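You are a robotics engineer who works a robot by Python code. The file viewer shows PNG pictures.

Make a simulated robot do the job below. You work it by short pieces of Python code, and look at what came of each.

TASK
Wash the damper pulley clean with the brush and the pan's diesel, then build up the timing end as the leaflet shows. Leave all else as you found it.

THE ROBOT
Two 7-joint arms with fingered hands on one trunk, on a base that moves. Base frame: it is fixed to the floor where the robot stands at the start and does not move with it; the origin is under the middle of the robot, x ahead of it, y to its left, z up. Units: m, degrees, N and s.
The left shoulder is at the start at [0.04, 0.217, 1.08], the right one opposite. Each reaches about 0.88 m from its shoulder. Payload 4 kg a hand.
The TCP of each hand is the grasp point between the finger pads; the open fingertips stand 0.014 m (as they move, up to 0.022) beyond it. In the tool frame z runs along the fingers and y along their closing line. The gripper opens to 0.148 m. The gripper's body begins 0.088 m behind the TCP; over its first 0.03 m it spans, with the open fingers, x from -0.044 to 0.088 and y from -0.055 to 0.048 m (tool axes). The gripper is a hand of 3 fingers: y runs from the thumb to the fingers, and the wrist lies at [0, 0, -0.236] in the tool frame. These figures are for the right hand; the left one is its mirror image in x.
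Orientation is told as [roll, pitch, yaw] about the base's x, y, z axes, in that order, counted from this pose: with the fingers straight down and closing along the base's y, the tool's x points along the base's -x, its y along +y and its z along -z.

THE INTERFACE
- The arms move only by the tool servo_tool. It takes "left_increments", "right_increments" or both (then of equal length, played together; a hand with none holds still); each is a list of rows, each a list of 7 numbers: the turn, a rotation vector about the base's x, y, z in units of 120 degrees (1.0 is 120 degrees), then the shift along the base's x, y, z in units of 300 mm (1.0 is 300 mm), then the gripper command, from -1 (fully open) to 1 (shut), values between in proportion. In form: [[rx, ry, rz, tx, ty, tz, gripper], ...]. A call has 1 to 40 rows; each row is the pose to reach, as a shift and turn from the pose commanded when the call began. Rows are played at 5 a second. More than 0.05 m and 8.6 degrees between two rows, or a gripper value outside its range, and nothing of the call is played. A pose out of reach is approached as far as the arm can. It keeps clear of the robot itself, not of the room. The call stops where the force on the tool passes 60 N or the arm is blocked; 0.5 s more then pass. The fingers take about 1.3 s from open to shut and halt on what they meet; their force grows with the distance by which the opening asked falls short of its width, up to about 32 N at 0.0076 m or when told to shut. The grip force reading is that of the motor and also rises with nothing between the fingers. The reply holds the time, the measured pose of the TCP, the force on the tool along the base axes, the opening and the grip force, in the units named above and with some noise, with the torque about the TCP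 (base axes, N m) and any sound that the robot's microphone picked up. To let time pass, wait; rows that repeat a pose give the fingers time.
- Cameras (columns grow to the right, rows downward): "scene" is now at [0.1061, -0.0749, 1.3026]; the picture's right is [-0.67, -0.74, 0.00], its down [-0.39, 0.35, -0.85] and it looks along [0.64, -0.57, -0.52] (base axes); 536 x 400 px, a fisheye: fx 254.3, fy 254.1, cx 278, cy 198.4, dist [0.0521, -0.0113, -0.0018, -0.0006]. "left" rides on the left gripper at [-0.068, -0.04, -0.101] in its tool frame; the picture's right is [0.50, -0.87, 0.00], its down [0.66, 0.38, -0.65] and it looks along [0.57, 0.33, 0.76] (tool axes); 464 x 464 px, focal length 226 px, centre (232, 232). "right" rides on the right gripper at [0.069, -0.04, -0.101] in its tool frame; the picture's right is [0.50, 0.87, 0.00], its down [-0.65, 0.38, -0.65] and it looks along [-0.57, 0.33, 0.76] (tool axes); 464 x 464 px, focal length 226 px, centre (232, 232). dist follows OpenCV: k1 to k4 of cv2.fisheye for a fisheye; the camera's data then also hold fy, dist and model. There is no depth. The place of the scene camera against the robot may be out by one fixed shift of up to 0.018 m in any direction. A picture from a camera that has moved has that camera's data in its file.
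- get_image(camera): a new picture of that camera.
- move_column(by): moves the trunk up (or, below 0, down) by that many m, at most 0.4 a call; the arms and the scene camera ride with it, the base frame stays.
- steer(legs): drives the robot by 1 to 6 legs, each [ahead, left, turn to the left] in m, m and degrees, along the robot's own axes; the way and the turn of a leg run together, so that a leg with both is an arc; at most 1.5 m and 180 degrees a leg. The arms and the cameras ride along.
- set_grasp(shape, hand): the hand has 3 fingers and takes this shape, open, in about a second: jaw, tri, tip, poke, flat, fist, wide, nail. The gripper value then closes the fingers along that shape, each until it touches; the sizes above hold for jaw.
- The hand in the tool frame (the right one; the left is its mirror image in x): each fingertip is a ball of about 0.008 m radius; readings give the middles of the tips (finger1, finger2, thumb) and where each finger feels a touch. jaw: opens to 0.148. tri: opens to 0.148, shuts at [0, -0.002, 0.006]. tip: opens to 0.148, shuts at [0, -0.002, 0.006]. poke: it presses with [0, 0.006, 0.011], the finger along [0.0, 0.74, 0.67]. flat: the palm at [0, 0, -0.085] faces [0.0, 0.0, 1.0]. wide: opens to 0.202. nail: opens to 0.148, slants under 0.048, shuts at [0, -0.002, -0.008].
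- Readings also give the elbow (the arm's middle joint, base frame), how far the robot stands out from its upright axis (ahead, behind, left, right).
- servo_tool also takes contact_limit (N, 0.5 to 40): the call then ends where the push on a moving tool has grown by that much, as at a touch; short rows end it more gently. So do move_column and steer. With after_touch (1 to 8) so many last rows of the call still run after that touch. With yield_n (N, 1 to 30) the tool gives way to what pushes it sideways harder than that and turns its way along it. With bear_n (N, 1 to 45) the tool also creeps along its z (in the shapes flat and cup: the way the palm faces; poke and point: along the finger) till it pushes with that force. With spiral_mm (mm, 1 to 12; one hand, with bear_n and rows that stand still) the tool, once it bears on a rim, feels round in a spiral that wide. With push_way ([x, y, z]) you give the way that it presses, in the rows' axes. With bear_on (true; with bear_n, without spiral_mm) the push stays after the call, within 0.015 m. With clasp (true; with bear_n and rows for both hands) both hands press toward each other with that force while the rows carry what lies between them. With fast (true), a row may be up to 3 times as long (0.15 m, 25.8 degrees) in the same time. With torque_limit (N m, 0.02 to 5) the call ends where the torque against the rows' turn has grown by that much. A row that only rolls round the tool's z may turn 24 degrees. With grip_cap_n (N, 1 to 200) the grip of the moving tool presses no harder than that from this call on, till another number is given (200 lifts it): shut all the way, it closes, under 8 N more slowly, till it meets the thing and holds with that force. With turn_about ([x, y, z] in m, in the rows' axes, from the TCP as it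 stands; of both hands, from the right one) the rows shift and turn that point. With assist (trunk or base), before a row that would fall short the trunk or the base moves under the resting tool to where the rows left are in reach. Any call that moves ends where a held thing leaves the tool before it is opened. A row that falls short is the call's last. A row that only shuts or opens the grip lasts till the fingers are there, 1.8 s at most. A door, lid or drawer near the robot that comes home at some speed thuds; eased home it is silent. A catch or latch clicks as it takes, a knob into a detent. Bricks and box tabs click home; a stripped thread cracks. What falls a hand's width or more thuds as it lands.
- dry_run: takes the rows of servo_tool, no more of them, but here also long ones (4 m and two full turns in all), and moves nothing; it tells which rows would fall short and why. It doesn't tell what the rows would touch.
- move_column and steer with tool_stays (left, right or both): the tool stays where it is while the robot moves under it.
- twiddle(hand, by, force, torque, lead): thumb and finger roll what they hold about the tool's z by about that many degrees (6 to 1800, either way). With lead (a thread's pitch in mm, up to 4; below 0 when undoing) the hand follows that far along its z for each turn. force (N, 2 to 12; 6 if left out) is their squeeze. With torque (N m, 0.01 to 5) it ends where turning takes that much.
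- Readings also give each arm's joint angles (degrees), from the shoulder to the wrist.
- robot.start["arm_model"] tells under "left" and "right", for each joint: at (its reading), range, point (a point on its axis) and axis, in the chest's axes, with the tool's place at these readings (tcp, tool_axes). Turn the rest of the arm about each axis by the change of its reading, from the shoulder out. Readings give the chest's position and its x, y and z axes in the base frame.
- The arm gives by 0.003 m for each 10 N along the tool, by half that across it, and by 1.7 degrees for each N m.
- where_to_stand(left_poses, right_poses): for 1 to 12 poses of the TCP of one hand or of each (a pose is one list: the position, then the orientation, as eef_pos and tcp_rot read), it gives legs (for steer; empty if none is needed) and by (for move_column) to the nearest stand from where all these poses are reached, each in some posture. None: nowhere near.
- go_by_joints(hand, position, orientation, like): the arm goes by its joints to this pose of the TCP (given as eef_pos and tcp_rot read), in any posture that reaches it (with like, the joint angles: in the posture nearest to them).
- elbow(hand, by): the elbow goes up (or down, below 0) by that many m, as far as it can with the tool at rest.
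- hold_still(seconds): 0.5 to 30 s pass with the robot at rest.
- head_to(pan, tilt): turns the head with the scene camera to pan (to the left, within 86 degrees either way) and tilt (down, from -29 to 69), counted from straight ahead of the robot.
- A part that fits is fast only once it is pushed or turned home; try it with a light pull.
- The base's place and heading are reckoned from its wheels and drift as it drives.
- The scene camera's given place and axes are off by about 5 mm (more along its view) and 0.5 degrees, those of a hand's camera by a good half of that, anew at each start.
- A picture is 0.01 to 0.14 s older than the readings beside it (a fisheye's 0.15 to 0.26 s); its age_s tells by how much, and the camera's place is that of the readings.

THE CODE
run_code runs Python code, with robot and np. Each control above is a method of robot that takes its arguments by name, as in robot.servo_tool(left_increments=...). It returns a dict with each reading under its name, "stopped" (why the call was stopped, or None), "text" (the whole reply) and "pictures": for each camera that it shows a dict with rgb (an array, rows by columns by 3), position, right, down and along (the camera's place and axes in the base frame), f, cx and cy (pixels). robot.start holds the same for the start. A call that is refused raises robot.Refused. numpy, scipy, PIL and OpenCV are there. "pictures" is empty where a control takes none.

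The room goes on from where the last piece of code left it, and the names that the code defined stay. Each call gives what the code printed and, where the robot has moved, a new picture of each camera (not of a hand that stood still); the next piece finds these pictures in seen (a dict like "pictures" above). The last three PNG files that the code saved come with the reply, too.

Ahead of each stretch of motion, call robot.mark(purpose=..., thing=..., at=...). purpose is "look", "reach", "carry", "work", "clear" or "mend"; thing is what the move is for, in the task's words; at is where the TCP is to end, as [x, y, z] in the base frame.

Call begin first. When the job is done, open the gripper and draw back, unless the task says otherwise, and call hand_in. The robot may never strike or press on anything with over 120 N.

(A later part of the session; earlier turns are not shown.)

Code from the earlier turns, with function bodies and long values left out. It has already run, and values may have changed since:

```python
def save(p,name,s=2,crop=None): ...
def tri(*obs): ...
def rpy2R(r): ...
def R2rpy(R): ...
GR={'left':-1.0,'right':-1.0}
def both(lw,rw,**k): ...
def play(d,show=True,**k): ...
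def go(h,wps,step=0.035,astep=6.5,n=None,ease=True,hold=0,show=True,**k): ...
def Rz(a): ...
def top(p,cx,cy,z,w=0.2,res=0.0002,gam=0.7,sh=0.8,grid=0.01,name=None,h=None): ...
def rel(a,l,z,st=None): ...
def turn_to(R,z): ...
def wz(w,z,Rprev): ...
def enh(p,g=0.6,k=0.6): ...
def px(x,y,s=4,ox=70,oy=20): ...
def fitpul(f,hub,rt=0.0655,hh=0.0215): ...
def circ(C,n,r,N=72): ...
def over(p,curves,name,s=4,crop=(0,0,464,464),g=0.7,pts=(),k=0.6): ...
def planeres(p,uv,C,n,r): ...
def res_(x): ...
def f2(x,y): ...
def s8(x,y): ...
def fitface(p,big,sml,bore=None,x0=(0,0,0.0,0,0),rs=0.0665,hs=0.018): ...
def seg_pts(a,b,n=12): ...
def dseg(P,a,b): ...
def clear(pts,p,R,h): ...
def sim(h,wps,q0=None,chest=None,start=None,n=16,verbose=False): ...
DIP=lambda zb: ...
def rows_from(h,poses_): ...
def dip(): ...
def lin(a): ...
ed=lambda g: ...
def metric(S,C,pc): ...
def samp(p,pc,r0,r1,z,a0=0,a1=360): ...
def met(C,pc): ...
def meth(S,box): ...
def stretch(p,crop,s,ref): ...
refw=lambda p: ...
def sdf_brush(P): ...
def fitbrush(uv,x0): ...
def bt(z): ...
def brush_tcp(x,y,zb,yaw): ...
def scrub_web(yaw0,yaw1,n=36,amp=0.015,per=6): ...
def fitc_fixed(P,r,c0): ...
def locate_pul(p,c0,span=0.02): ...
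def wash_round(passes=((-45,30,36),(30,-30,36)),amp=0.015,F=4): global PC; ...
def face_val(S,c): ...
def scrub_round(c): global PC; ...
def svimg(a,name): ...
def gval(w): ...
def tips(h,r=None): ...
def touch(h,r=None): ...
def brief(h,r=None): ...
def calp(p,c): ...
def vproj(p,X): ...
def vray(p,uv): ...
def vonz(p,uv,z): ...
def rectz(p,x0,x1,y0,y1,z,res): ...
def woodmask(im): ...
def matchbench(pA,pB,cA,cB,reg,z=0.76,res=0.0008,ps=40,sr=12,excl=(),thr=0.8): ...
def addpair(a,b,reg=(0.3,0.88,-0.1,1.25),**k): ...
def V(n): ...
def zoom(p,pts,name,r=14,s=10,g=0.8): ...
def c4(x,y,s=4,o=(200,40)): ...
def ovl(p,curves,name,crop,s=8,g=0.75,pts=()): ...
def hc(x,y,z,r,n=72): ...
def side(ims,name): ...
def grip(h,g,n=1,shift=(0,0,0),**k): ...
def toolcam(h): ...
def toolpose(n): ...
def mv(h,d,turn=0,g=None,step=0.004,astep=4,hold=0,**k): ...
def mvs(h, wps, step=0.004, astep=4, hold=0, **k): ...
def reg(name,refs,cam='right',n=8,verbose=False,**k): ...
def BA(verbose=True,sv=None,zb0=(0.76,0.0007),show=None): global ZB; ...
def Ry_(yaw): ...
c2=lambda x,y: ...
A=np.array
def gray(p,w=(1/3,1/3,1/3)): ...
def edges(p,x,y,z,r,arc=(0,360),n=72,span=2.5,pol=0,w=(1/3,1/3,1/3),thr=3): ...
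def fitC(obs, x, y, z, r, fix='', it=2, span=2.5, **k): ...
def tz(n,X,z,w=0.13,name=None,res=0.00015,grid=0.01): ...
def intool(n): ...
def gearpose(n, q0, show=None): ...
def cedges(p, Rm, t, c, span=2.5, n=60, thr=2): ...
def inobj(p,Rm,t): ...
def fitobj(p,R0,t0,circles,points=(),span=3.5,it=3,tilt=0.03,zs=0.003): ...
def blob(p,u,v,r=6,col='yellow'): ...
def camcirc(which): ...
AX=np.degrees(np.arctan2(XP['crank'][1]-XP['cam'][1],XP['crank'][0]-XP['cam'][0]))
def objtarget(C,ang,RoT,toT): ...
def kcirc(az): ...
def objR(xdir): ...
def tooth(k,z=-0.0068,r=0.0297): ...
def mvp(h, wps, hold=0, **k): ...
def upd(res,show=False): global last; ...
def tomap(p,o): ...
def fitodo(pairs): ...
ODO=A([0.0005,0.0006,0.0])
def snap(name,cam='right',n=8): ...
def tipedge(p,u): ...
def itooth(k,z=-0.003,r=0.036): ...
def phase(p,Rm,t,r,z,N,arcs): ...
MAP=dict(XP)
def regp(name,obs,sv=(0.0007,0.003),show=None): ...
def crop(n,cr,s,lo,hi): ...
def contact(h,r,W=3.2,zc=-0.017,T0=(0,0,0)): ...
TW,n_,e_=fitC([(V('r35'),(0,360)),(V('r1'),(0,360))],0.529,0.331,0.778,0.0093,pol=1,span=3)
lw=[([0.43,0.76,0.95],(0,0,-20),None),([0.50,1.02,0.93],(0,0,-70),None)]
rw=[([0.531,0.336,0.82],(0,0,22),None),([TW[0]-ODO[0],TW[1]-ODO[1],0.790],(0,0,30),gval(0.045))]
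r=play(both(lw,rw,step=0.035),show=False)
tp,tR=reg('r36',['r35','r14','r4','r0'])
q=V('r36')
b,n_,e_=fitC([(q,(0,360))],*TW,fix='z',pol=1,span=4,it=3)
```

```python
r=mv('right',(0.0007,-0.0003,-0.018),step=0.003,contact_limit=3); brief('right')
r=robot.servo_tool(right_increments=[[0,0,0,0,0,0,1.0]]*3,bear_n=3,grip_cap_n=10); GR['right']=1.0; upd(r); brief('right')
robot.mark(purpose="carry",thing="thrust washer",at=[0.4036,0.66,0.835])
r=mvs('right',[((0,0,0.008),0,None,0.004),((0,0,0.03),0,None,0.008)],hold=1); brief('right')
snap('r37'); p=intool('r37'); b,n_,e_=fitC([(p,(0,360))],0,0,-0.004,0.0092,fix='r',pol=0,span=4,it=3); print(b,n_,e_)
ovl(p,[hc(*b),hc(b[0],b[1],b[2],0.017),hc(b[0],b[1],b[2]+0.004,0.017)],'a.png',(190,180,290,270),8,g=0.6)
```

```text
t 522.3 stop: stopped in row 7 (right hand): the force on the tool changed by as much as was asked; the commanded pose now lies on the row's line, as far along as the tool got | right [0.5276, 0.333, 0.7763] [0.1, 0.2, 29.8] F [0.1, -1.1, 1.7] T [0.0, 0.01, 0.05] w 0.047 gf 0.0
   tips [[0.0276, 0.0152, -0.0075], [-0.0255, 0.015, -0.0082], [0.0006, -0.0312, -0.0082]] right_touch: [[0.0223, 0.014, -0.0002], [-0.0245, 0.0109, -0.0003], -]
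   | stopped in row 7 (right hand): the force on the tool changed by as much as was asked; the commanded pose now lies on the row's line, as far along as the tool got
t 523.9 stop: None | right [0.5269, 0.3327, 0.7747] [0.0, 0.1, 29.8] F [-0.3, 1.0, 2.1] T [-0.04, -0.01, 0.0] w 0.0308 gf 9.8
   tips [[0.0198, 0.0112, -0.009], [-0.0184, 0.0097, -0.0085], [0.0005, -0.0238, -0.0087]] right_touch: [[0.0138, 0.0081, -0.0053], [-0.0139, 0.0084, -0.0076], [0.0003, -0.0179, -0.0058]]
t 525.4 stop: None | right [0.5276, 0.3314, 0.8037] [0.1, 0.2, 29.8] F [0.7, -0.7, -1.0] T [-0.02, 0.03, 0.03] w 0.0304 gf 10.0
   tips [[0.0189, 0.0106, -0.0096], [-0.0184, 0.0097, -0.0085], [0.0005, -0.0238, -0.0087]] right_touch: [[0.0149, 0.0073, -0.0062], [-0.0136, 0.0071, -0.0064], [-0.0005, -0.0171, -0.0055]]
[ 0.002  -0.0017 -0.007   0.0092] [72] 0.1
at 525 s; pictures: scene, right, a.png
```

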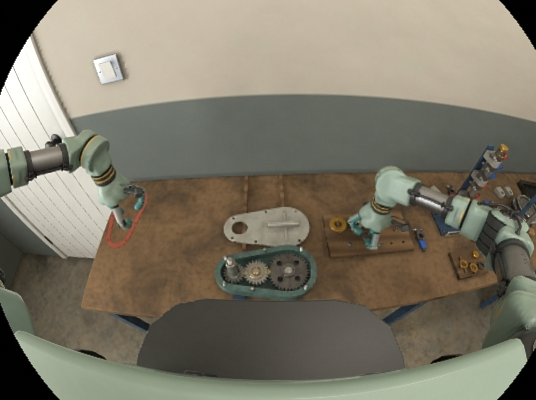

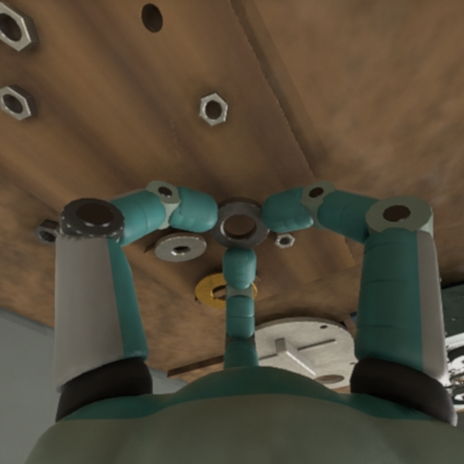

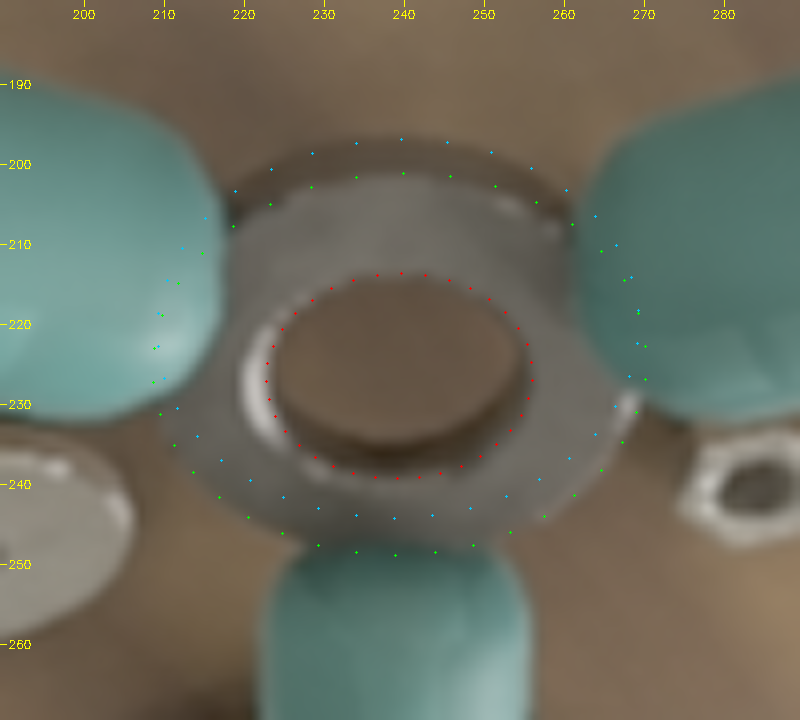

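```python
ew=A([0.0006,-0.0009,-0.0005]); pt=MAP['idl']+[-ODO[0],-ODO[1],0.006]-Ry_(-10)@ew; print(pt)
wps=[([0.51,0.39,0.85],(0,0,22),None),([0.42,0.60,0.868],(0,0,-8),None),([pt[0],pt[1]-0.003,0.852],(0,0,-10),None),(pt,(0,0,-10),None)]
r=go('right',wps,step=0.035,hold=1,show=False); brief('right')
if r['stopped'] is None:
    tp,tR=reg('r38',['r26','r5','r34','r32']); q=V('r38'); save(q['rgb'],'r.png',2)
    p=intool('r38'); b,n_,e_=fitC([(p,(0,360))],0.0006,-0.0009,-0.005,0.017,fix='z',pol=0,span=2,it=2); print(b,n_,e_)
    w=tp+tR@A([b[0],b[1],-0.0005]); print('washer bottom',w)
    ovl(q,[hc(*MAP['idl'],0.0078),hc(*w,0.0093),hc(0.4036,0.6602,0.8186,0.02)],'a.png',(190,170,290,270),8,g=0.6)
```

```text
[0.4038 0.6604 0.8301]
t 529.4 stop: None | right [0.4044, 0.6588, 0.8323] [-0.2, -0.2, -9.7] F [0.7, -0.7, -0.4] T [-0.01, 0.01, -0.03] w 0.0302 gf 10.9
   tips [[0.0189, 0.0106, -0.0096], [-0.0184, 0.0097, -0.0085], [-0.0001, -0.0237, -0.0096]] right_touch: [[0.0136, 0.0081, -0.0066], [-0.0152, 0.0074, -0.0057], [-0.0008, -0.0186, -0.0038]]
r38 matches [80, 2, 80, 80] corr mm [-0.42 -0.67  0.57] deg [ 0.05 -0.08 -0.03] rms 0.26
[ 0.0008 -0.0011 -0.005   0.0177] [39] 0.24
washer bottom [0.4045 0.6584 0.8318]
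at 529 s; pictures: scene, right, r.png, a.png
```

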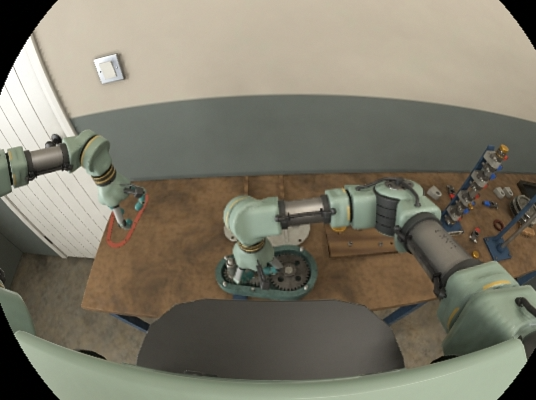

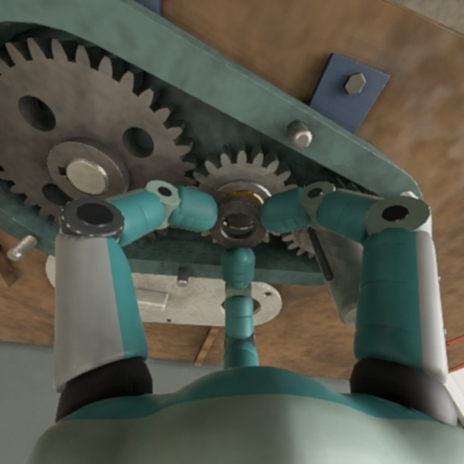

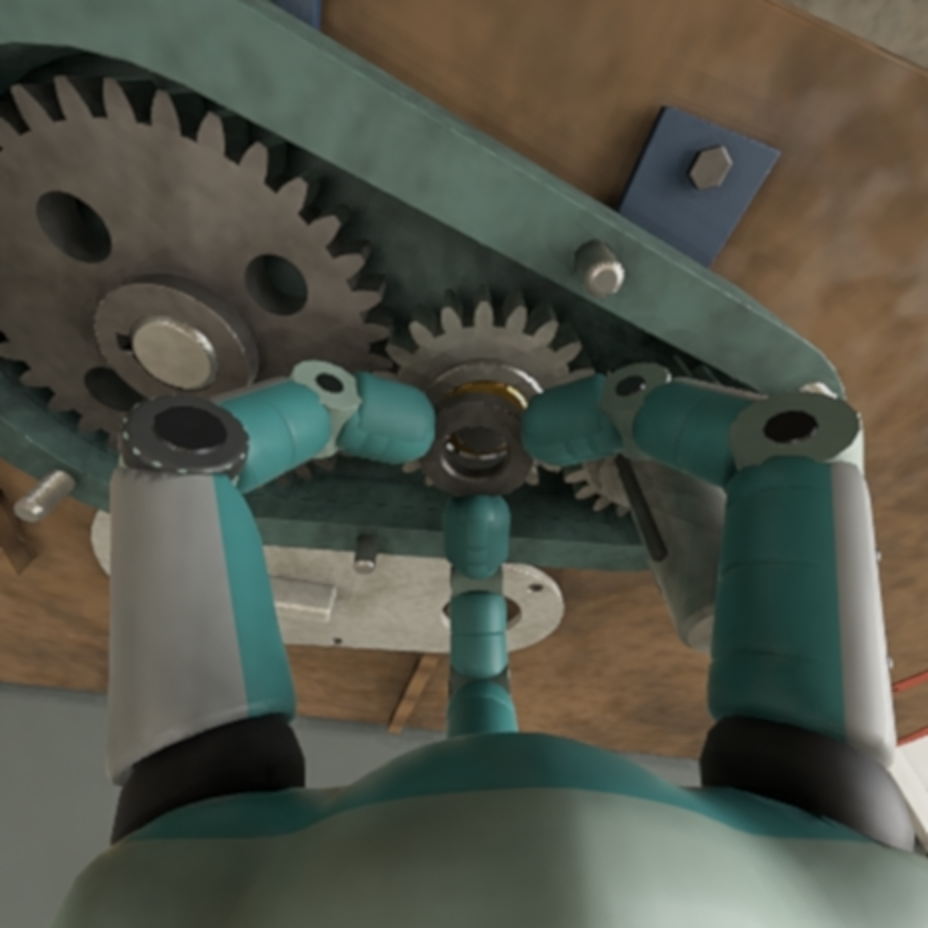

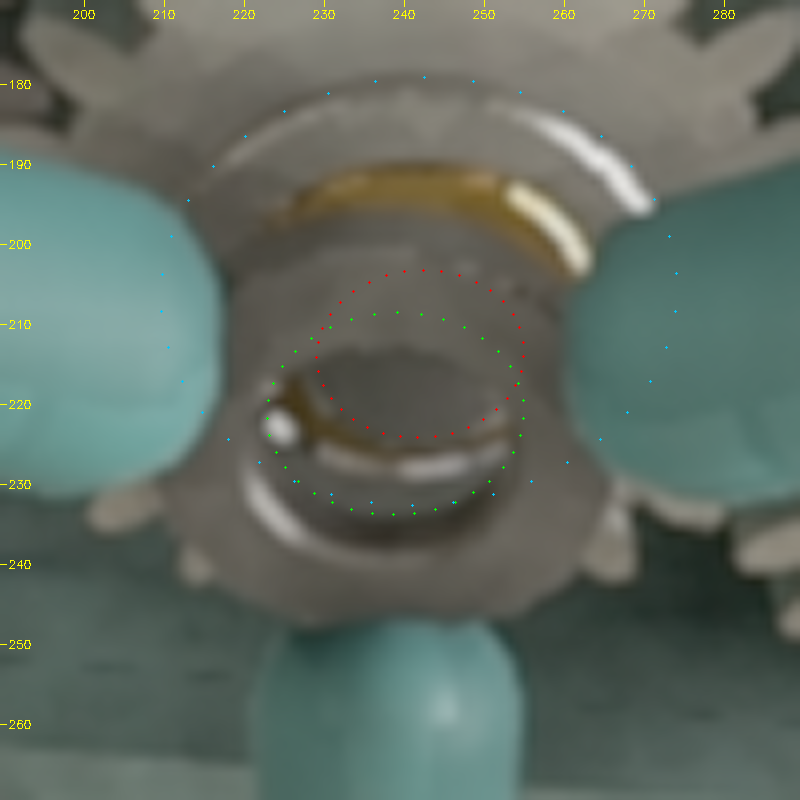

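```python
robot.mark(purpose="work",thing="thrust washer",at=[0.4038,0.661,0.819])
r=mvs('right',[((-0.0007,0.0021,-0.003),0,None,0.002),((-0.0007,0.0021,-0.016),0,None,0.0015)],contact_limit=5); brief('right'); contact('right',r,W=0.2,zc=0)
snap('r39'); ovl(V('r39'),[],'a.png',(190,170,290,270),8,g=0.6)
```

```text
t 531.5 stop: stopped in row 8 (right hand): the force on the tool changed by as much as was asked; the commanded pose now lies on the row's line, as far along as the tool got | right [0.4028, 0.6611, 0.8219] [-0.3, -0.2, -9.7] F [0.8, -0.5, -4.3] T [0.02, 0.06, 0.03] w 0.0294 gf 10.1
   tips [[0.0182, 0.0104, -0.0087], [-0.0189, 0.0096, -0.0092], [-0.0001, -0.0237, -0.0096]] right_touch: [[0.0126, 0.0081, -0.0033], [-0.0148, 0.0074, -0.0029], [-0.0025, -0.0191, -0.0023]]
   | heard: snap
   | stopped in row 8 (right hand): the force on the tool changed by as much as was asked; the commanded pose now lies on the row's line, as far along as the tool got
contact at [ 0.0146 -0.0049] r 0.0154 dir -18 F [ 0.8 -0.5 -4.1]
at 532 s; pictures: scene, right, a.png
```

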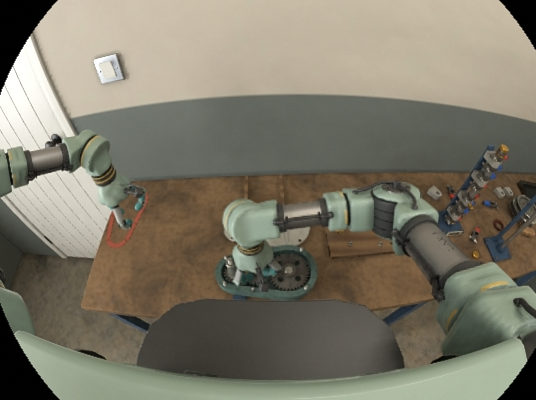

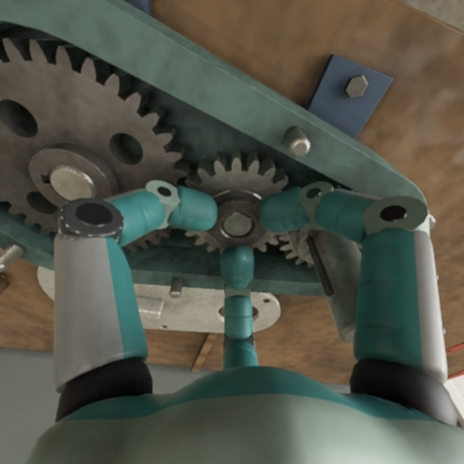

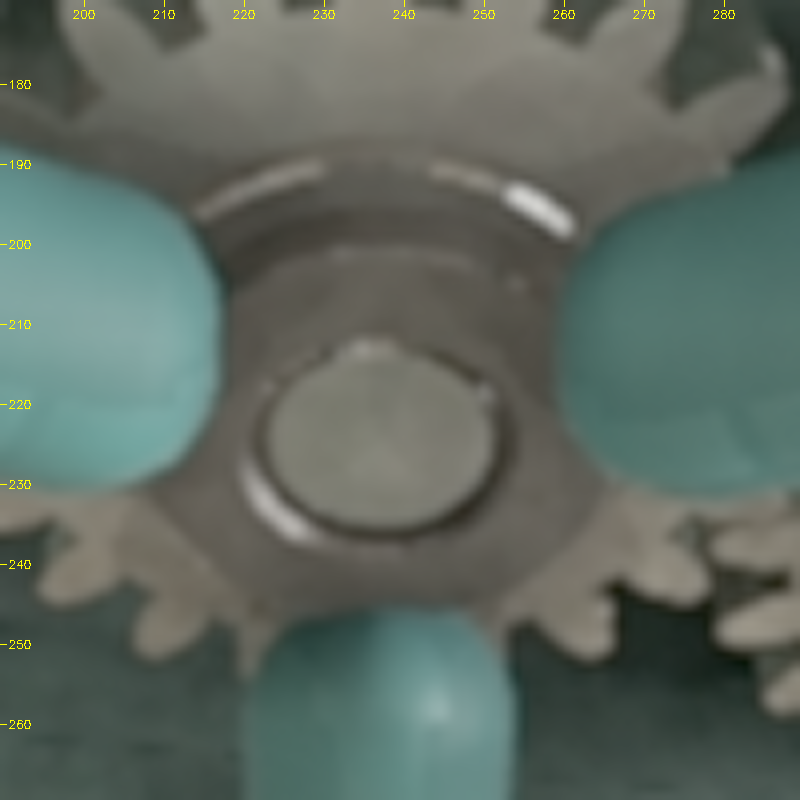

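```python
robot.mark(purpose="clear",thing="thrust washer",at=[0.403,0.66,0.86])
r=mvs('right',[((0,0,0.0),0,gval(0.042),0.004),((0,0,0.04),0,None,0.02)]); brief('right')
snap('r40')
SL,n_,e_=fitC([(V('r35'),(-120,120)),(V('r1'),(0,360)),(V('r0'),(20,170)),(V('r36'),(200,340))],0.588,0.412,0.784,0.029,pol=-1,span=4,it=3,w=(0.5,0.5,-1)); print(SL,n_,e_)
robot.mark(purpose="reach",thing="oil slinger",at=[SL[0],SL[1],0.785])
wps=[([0.47,0.56,0.87],(0,0,10),gval(0.05)),([0.575,0.425,0.84],(0,0,55),gval(0.068)),([SL[0]-ODO[0],SL[1]-ODO[1],0.812],(0,0,63),None)]
sim('right',wps)
r=go('right',wps,step=0.035,hold=1,show=False); brief('right')
tp,tR=reg('r41',['r35','r14','r4','r12','r36']); q=V('r41'); save(q['rgb'],'r.png',2)
ovl(V('r40'),[],'a.png',(190,140,290,240),7,g=0.6)
```

```text
t 533.4 stop: None | right [0.4042, 0.6624, 0.8634] [-0.2, -0.3, -9.8] F [0.5, 0.4, -0.3] T [0.0, 0.03, 0.01] w 0.041 gf 0.0
   tips [[0.0252, 0.0138, -0.0088], [-0.0251, 0.015, -0.0072], [0.0002, -0.0295, -0.0084]] right no touch
[0.5849 0.4086 0.7856 0.0284] [70, 42, 72, 52] 0.22
right end q [ 61.  29. -79.  70.  96. -93. -84.] el [0.364 0.25  1.116] short 0.0 {'leaflet': 0.923, 'post': 0.422, 'pattern': 0.282}
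t 536.8 stop: None | right [0.5827, 0.4073, 0.8134] [0.1, 0.0, 62.9] F [0.0, 0.7, -0.2] T [-0.06, 0.01, -0.01] w 0.0681 gf 0.0
   tips [[0.0356, 0.02, 0.0036], [-0.0356, 0.0209, 0.0022], [0.0002, -0.0422, 0.0046]] right no touch
r41 matches [31, 23, 3, 5, 17] corr mm [0.66 0.07 0.54] deg [ 0.08 -0.13  0.13] rms 1.35
at 537 s; pictures: scene, right, r.png, a.png
```

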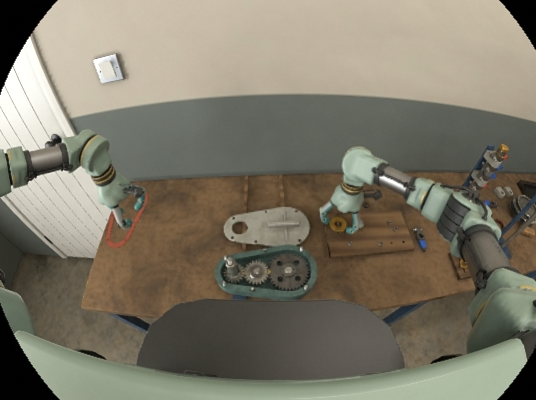

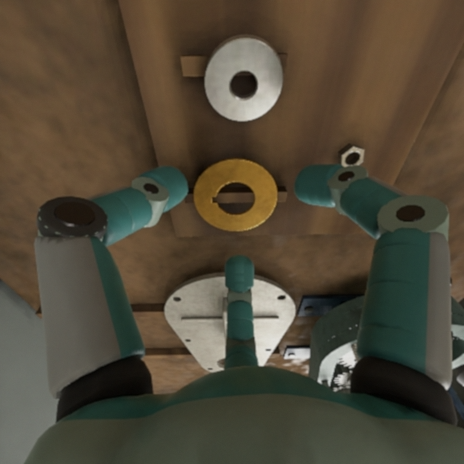

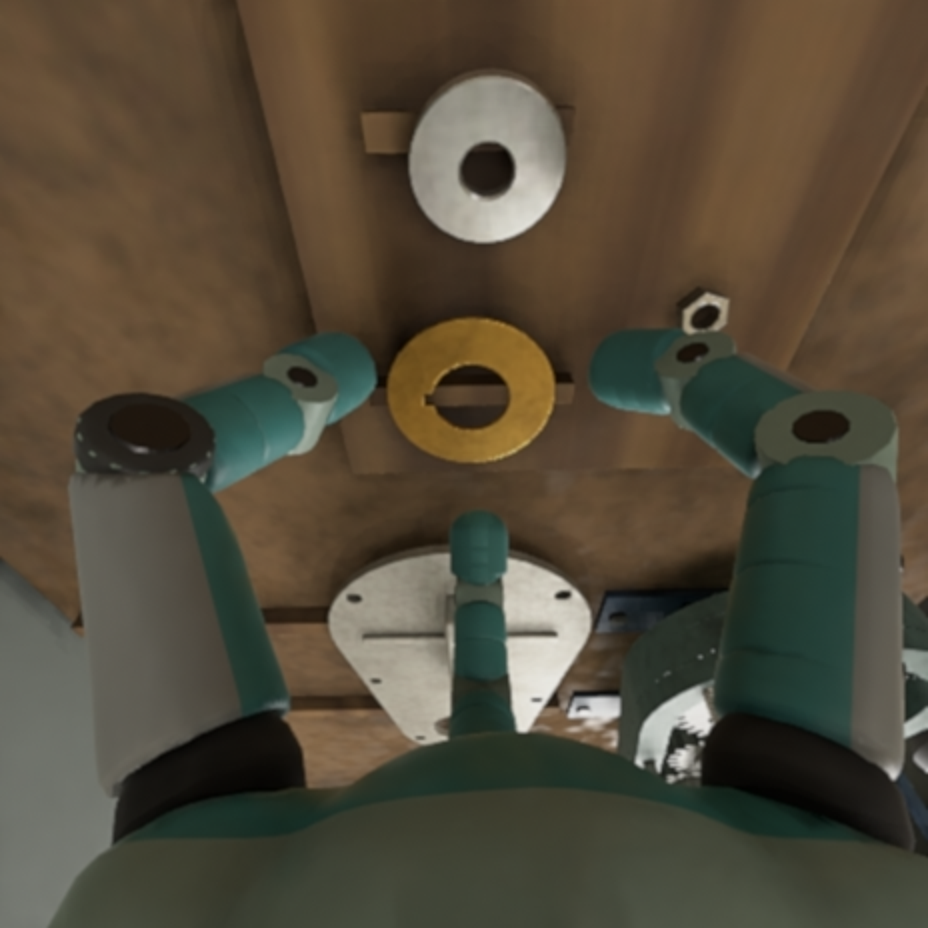

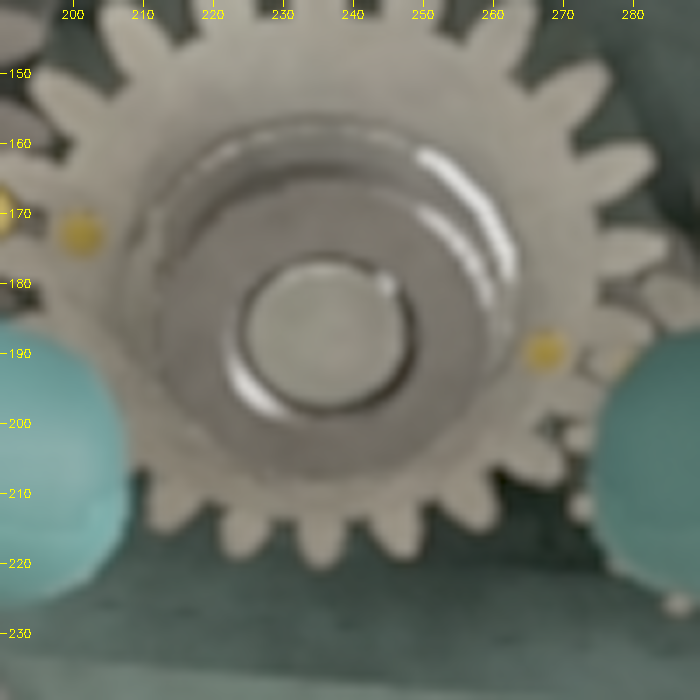

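```python
YW=(0.5,0.5,-1)
O=[(q,(0,360)),(V('r35'),(-120,120)),(V('r1'),(0,360)),(V('r36'),(200,340))]
SL,n_,e_=fitC(O,*SL,pol=-1,span=4,it=3,w=YW); print(SL,n_,e_)
s1,n_,e_=fitC(O[:1],*SL,fix='z',pol=-1,span=4,it=3,w=YW); print(s1,n_,e_,s1[:3]-tp)
s2,n_,e_=fitC([(q,(30,330))],SL[0],SL[1],SL[2],0.0128,fix='z',pol=1,span=4,it=3,w=YW); print(s2,n_,e_)
top(q,s1[0],s1[1],s1[2],w=0.08,res=0.0001,name='a.png')
# large washer (for later)
print(tri((q,*c2(487,170)),(V('r35'),215,207.5),(V('r36'),*c2(352,529))))
```

```text
[0.5851 0.4088 0.7855 0.0283] [72, 70, 43, 53] 0.17
[0.5851 0.409  0.7855 0.0284] [72] 0.1 [ 0.0023  0.001  -0.0274]
[0.5848 0.4089 0.7855 0.0127] [72] 0.12
(array([0.5848, 0.3439, 0.7863]), [0.0007, 0.0011, 0.0005])
at 537 s; pictures: a.png
```

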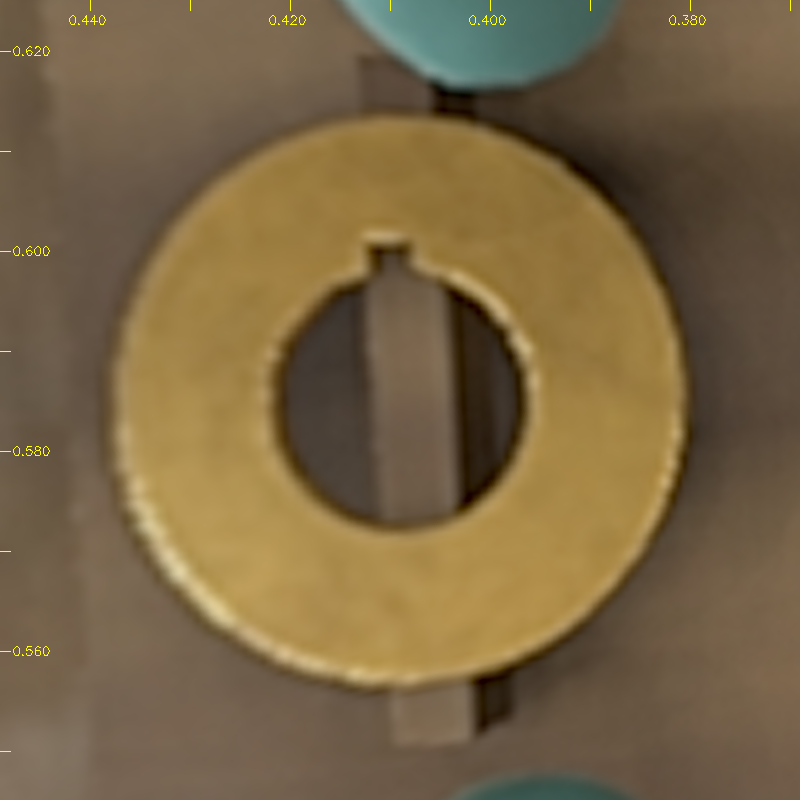

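```python
dd=A([s1[0],s1[1],0.7885])-tp
r=mvs('right',[((dd[0],dd[1],-0.010),0,None,0.005),(dd,0,None,0.005)],hold=1,contact_limit=3); brief('right')
snap('r42'); p=intool('r42'); b,n_,e_=fitC([(p,(0,360))],0,0,0.003,0.0284,fix='r',pol=-1,span=5,it=3,w=YW); print(b,n_,e_)
ovl(p,[hc(*b)],'a.png',(160,160,320,290),6)
```

```text
t 539.0 stop: stopped in row 7 (right hand): the force on the tool changed by as much as was asked; the commanded pose now lies on the row's line, as far along as the tool got | right [0.5851, 0.4082, 0.7883] [0.2, 0.1, 62.8] F [-1.2, 0.2, 1.6] T [0.0, 0.03, 0.0] w 0.0681 gf 0.0
   tips [[0.0356, 0.02, 0.0036], [-0.0356, 0.0209, 0.0022], [0.0002, -0.0422, 0.0046]] right_touch: [[0.0369, 0.0185, 0.0129], [-0.0382, 0.0164, 0.0125], -]
   | stopped in row 7 (right hand): the force on the tool changed by as much as was asked; the commanded pose now lies on the row's line, as far along as the tool got
[0.0001 0.0006 0.003  0.0284] [72] 0.1
at 539 s; pictures: scene, right, a.png
```

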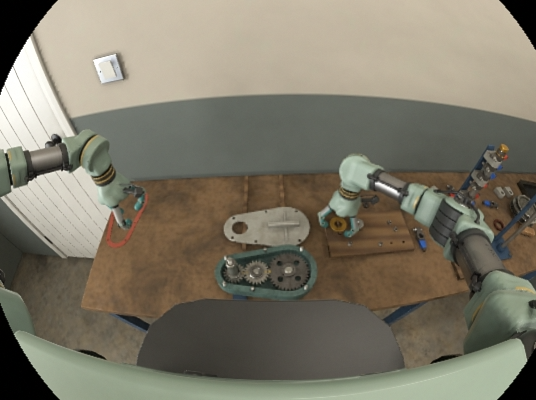

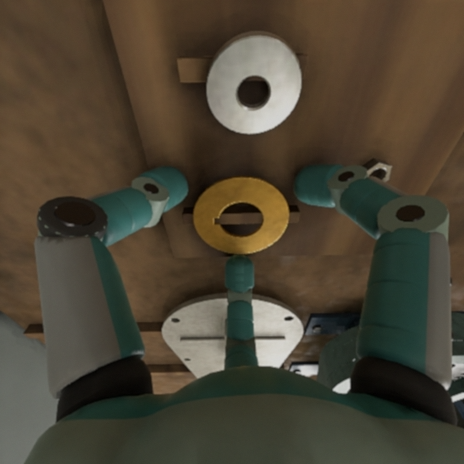

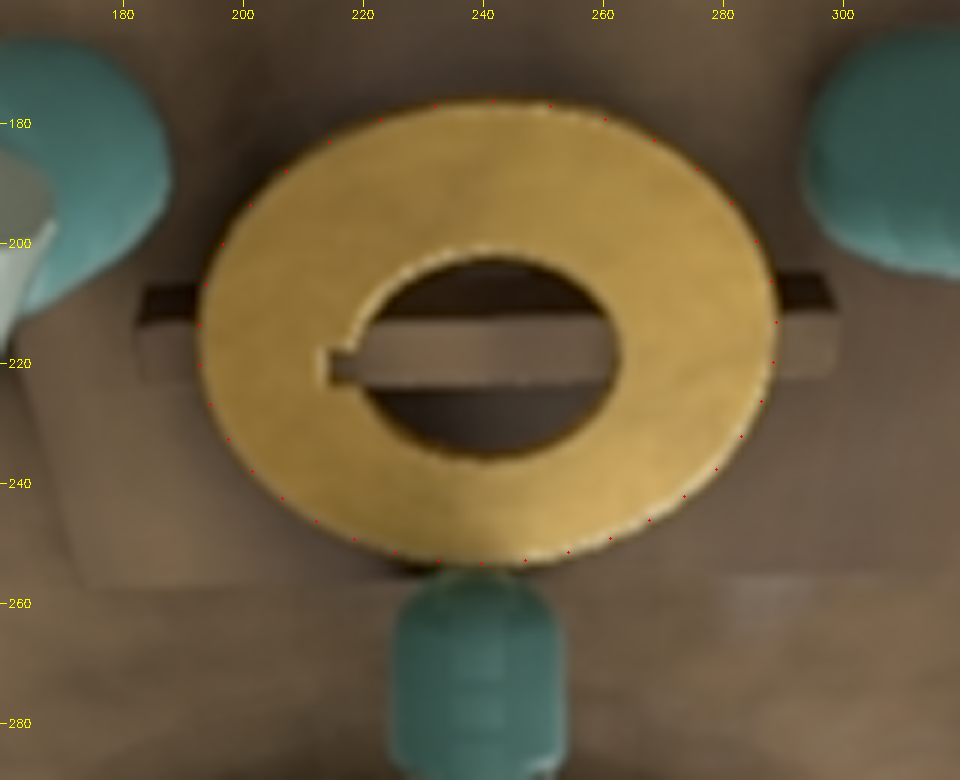

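```python
r=mvs('right',[((0,0.0003,-0.001),0,gval(0.061)),((0,0.0003,-0.003),0,gval(0.055)),((0,0.0003,-0.0035),0,gval(0.03))],hold=2,grip_cap_n=9); brief('right')
snap('r43')
robot.mark(purpose="carry",thing="oil slinger",at=[0.40,0.72,0.91])
r=mvs('right',[((0,0,0.006),0,None,0.003),((0,0,0.03),0,None,0.008)],hold=1); brief('right')
snap('r44'); side([ovl(intool(n),[],None,(170,160,310,290),5) for n in('r43','r44')],'a.png')
```

```text
t 540.6 stop: None | right [0.5854, 0.4074, 0.7847] [0.1, 0.1, 62.8] F [-0.2, 0.5, -0.4] T [0.0, 0.02, -0.02] w 0.0574 gf 8.7
   tips [[0.0294, 0.0158, -0.0014], [-0.0287, 0.0161, -0.0023], [0.0005, -0.034, -0.0019]] right_touch: [[0.0243, 0.013, -0.0018], [-0.024, 0.0138, -0.0017], [0.0006, -0.027, -0.0017]]
t 542.1 stop: None | right [0.5868, 0.4079, 0.8149] [0.1, 0.0, 62.8] F [-0.2, 0.6, -1.3] T [0.02, -0.01, -0.03] w 0.0574 gf 9.3
   tips [[0.0294, 0.0158, -0.0014], [-0.0287, 0.0161, -0.0023], [-0.0004, -0.0334, -0.0023]] right_touch: [[0.0239, 0.0136, -0.0023], [-0.0241, 0.0139, -0.0014], [-0.0005, -0.0281, -0.0016]]
at 542 s; pictures: scene, right, a.png
```

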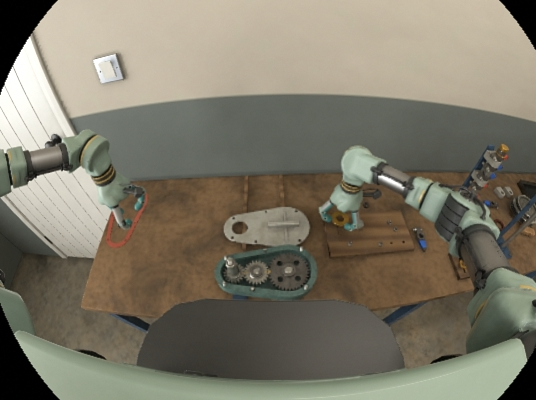

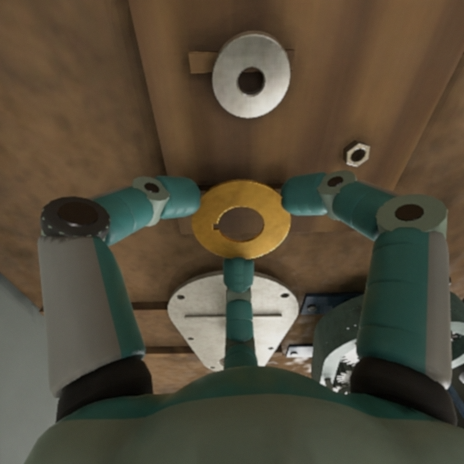

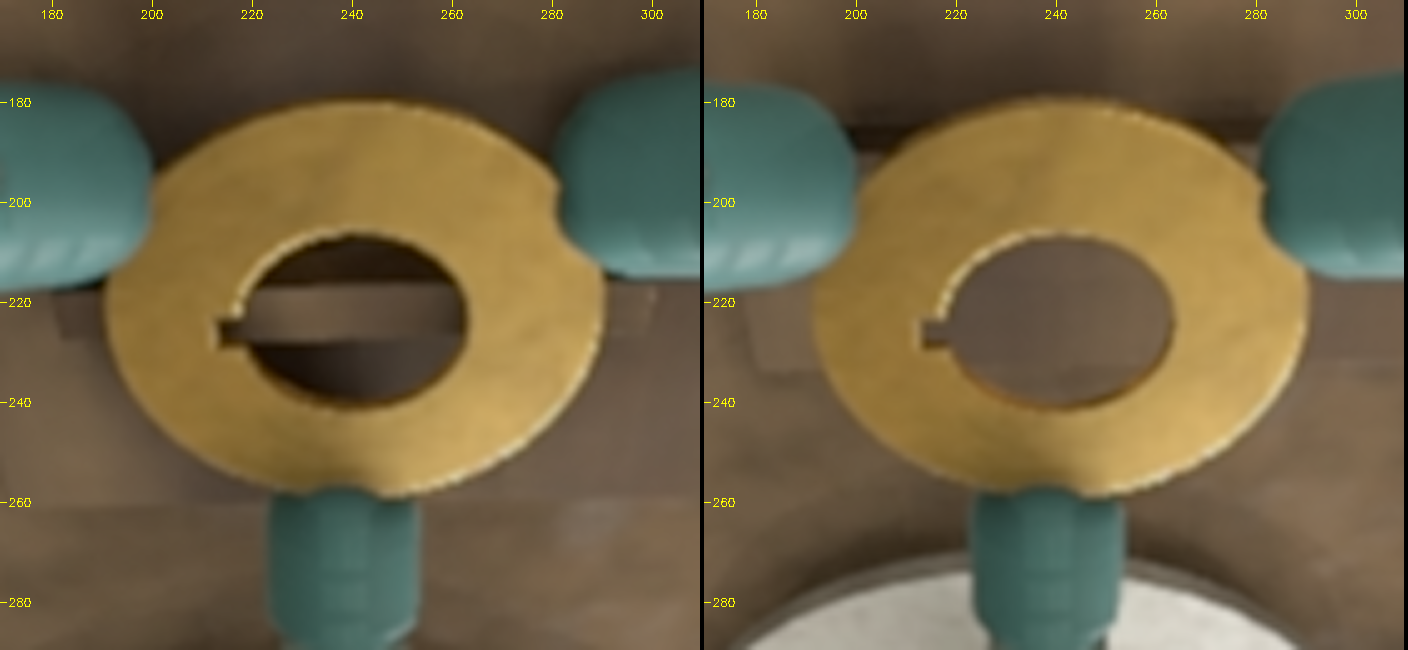

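```python
SLC=[(0,0,0,0.0284,-1,(-70,5),YW),(0,0,0,0.0284,-1,(50,130),YW),(0,0,0,0.0284,-1,(175,250),YW),(0,0,0,0.0127,1,(25,335),YW)]
SLC=[(0,0,0,0.0284,-1,(-15,70),YW),(0,0,0,0.0284,-1,(110,195),YW),(0,0,0,0.0284,-1,(230,310),YW),(0,0,0,0.0127,1,(25,335),YW)]
p=intool('r44'); R0=rpy2R([0,0,62.8]).T@Rz(4)
RsT,tsT=fitobj(p,R0,A([0,0.0005,-0.002]),SLC,[((0.0142,0,-0.0005),A([215.8,226.4]))],span=3)
pt,Rt=objtarget([0.4002-ODO[0],0.7202-ODO[1],0.912],AX-180,RsT,tsT); print(pt,R2rpy(Rt))
wps=[([0.55,0.47,0.89],(0,0,45),None),([0.45,0.64,0.932],(0,0,-15),None),([pt[0],pt[1],0.925],Rt,None),(pt+[0,0,-0.015],Rt,None)]
sim('right',wps)
ovl(inobj(p,RsT,tsT),[hc(0,0,0,0.0284),hc(0,0,0,0.0127)],'a.png',(170,160,310,290),6,pts=[(0.0142,0,0)])
```

```text
fit n [60, 58, 60, 60] t [ 0.0006  0.0001 -0.0022] axis [ 0.0096 -0.003  -0.9999] xdir -126.0 sd [0.18 0.13 0.26] [0.31 0.3  0.83]
[0.4001 0.7192 0.9098] [ -0.1736   0.5474 -32.7788]
right end q [  78.   -3. -102.   94.  106.  -94.   71.] el [0.419 0.446 1.19 ] short 0.0 {'leaflet': 0.924, 'post': 0.422, 'pattern': 0.276}
at 542 s; pictures: a.png
```

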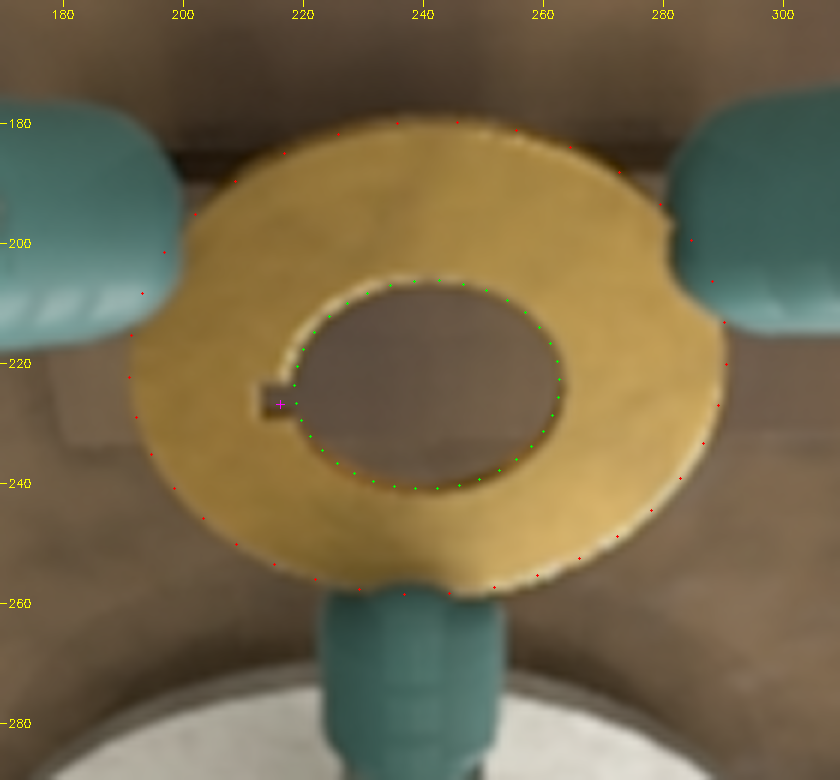

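```python
wps[-1]=(pt+[0,0,-0.024],Rt,None)
r=go('right',wps,step=0.03,hold=1,show=False); brief('right')
if r['stopped'] is None:
    tp,tR=reg('r45',['r26','r5','r34','r29']); q=V('r45'); save(q['rgb'],'r.png',2)
    p=intool('r45'); Rs2,ts2=fitobj(p,RsT,tsT,SLC[:3],[((0.0142,0,-0.0005),A([215.8,226.4]))],span=3)
    print('slinger',tp+tR@ts2, 'tip',fitC([(q,(0,360))],0.4001,0.7201,0.9002,0.005,fix='z',pol=0,span=3,it=2))
    ovl(q,[hc(0.4002,0.7202,0.9002,0.005),hc(0.4002,0.7202,0.878,0.0112),hc(*(tp+tR@ts2),0.0127)],'a.png',(180,160,300,280),7)
```

```text
t 546.6 stop: None | right [0.3982, 0.719, 0.8877] [-0.1, 0.4, -32.7] F [-0.1, 0.8, -0.4] T [0.04, 0.03, 0.01] w 0.0578 gf 8.8
   tips [[0.0301, 0.0172, -0.0012], [-0.0281, 0.0165, -0.0023], [0.0002, -0.0323, -0.002]] right_touch: [[0.024, 0.0144, -0.0008], [-0.0241, 0.0143, -0.0019], [0.0006, -0.0274, -0.0021]]
r45 matches [80, 80, 80, 80] corr mm [ 0.87 -0.37 -0.1 ] deg [0.08 0.09 0.03] rms 0.46
fit n [60, 58, 60] t [ 0.001   0.0009 -0.0021] axis [ 0.0102  0.0142 -0.9998] xdir -125.7 sd [0.2  0.14 0.28] [0.36 0.34 0.85]
slinger [0.3994 0.7219 0.8889] tip (array([0.3999, 0.72  , 0.9002, 0.0057]), [69], 0.17)
at 547 s; pictures: scene, right, r.png, a.png
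```

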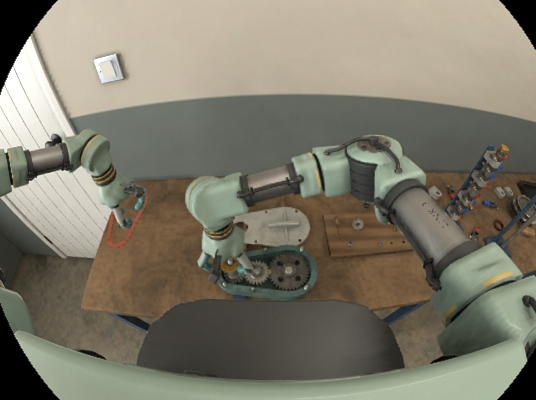

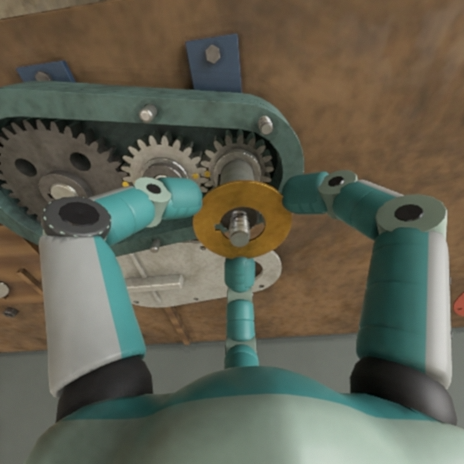

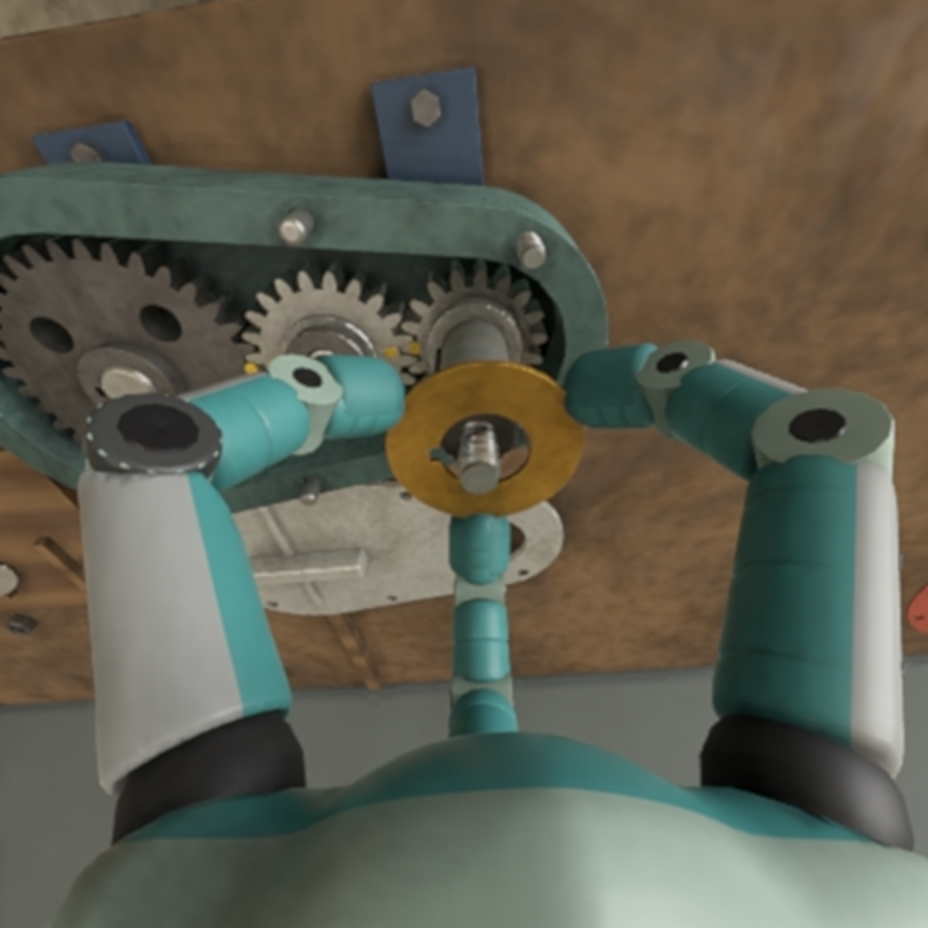

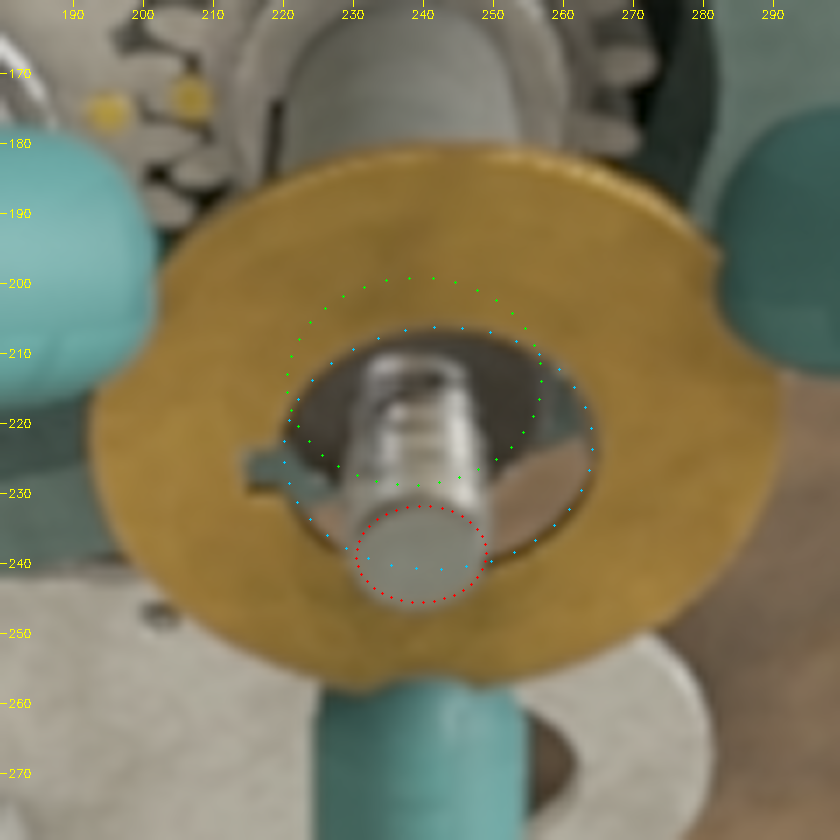

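```python
robot.mark(purpose="work",thing="oil slinger",at=[0.3995,0.7185,0.835])
r=mvs('right',[((0.0006,-0.0018,-0.004),0,None,0.002),((0.0006,-0.0018,-0.0075),0,None,0.002)],hold=1,contact_limit=2.5); brief('right')
tp,tR=reg('r46',['r45','r26','r5']); q=V('r46')
p=intool('r46'); Rs2,ts2=fitobj(p,RsT,tsT,SLC[:3],[((0.0142,0,-0.0005),A([215.8,226.4]))],span=3)
print('slinger',tp+tR@ts2, 'tip',fitC([(q,(0,360))],0.4001,0.7201,0.9002,0.005,fix='z',pol=0,span=3,it=2))
ovl(q,[hc(0.4001,0.7201,0.9002,0.005),hc(0.4001,0.7201,0.878,0.0112)],'a.png',(200,190,280,270),10,g=0.6)
```

```text
t 548.4 stop: None | right [0.4002, 0.7194, 0.8785] [0.0, 0.5, -32.7] F [0.4, -0.2, -0.9] T [0.03, -0.04, 0.01] w 0.0582 gf 8.6
   tips [[0.0301, 0.0172, -0.0012], [-0.0281, 0.0165, -0.0023], [0.0002, -0.0323, -0.002]] right_touch: [[0.0242, 0.014, -0.001], [-0.0241, 0.0139, -0.0017], [0.0003, -0.0269, -0.0022]]
r46 matches [80, 80, 80] corr mm [-0.09 -0.07 -1.32] deg [ 0.   -0.07  0.  ] rms 0.44
fit n [60, 58, 60] t [ 0.0009  0.0009 -0.002 ] axis [ 0.0136  0.0133 -0.9998] xdir -125.6 sd [0.2  0.14 0.28] [0.37 0.35 0.86]
slinger [0.4006 0.7202 0.8805] tip (array([0.3996, 0.7198, 0.9002, 0.0058]), [66], 0.17)
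at 548 s; pictures: scene, right, a.png
```

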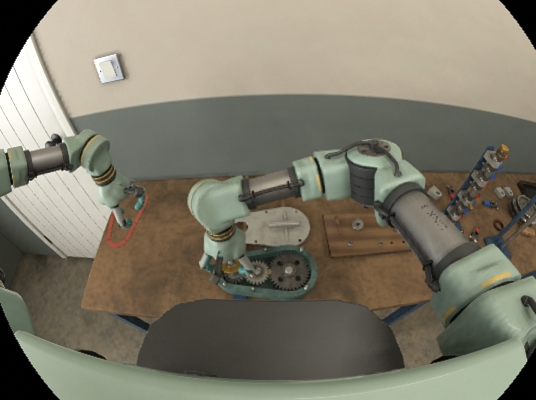

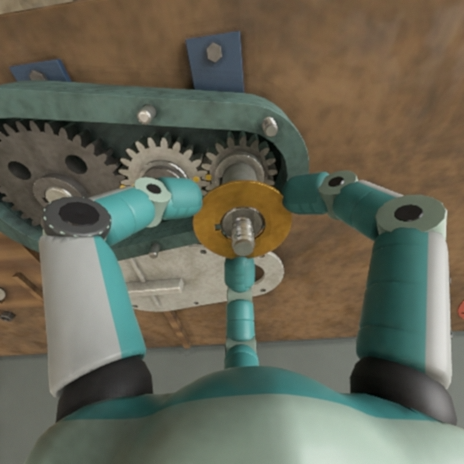

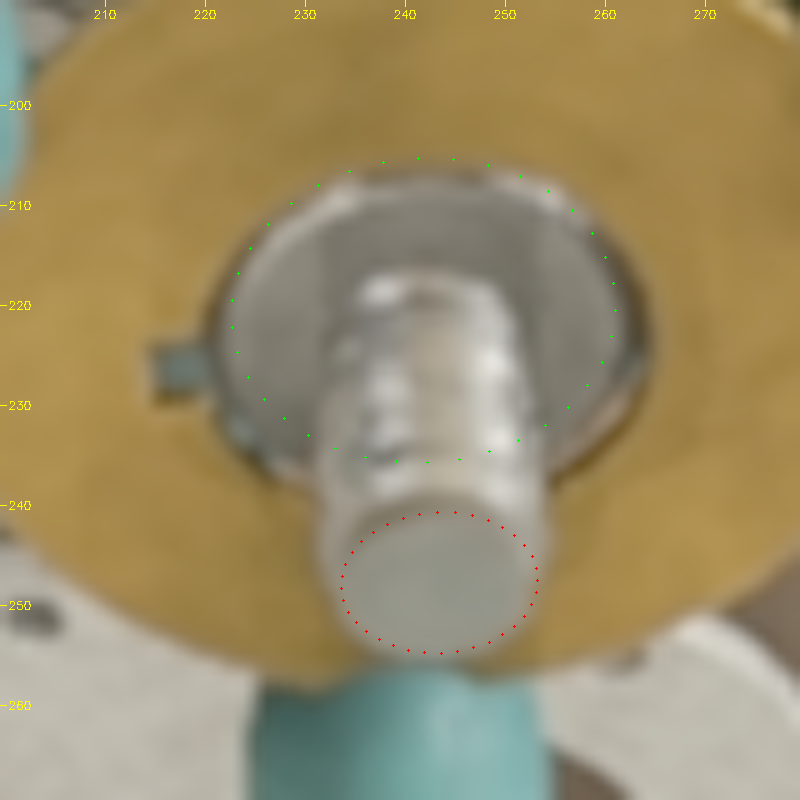

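```python
r=mvs('right',[((-0.0002,0,-0.018),0,None,0.0015),((-0.0002,0,-0.052),0,None,0.003)],contact_limit=3.5); brief('right'); contact('right',r,W=0.3,zc=0)
snap('r47'); save(V('r47')['rgb'],'r.png',2)
```

```text
t 552.9 stop: stopped in row 20 (right hand): the force on the tool changed by as much as was asked; the commanded pose now lies on the row's line, as far along as the tool got | right [0.398, 0.7183, 0.8468] [-0.1, 0.5, -32.7] F [1.4, 3.0, -1.2] T [-0.04, -0.01, -0.02] w 0.0258 gf 5.3
   tips [[0.017, 0.0101, -0.0089], [-0.0172, 0.0096, -0.0086], [-0.0002, -0.0184, -0.0095]] right_touch: [[0.0123, 0.0074, -0.0102], [-0.0125, 0.0069, -0.0097], -]
   | stopped in row 20 (right hand): the force on the tool changed by as much as was asked; the commanded pose now lies on the row's line, as far along as the tool got
contact at [-0.0111  0.0444] r 0.0458 dir 104 F [ 1.4  3.  -0.9]
at 553 s; pictures: scene, right, r.png
```

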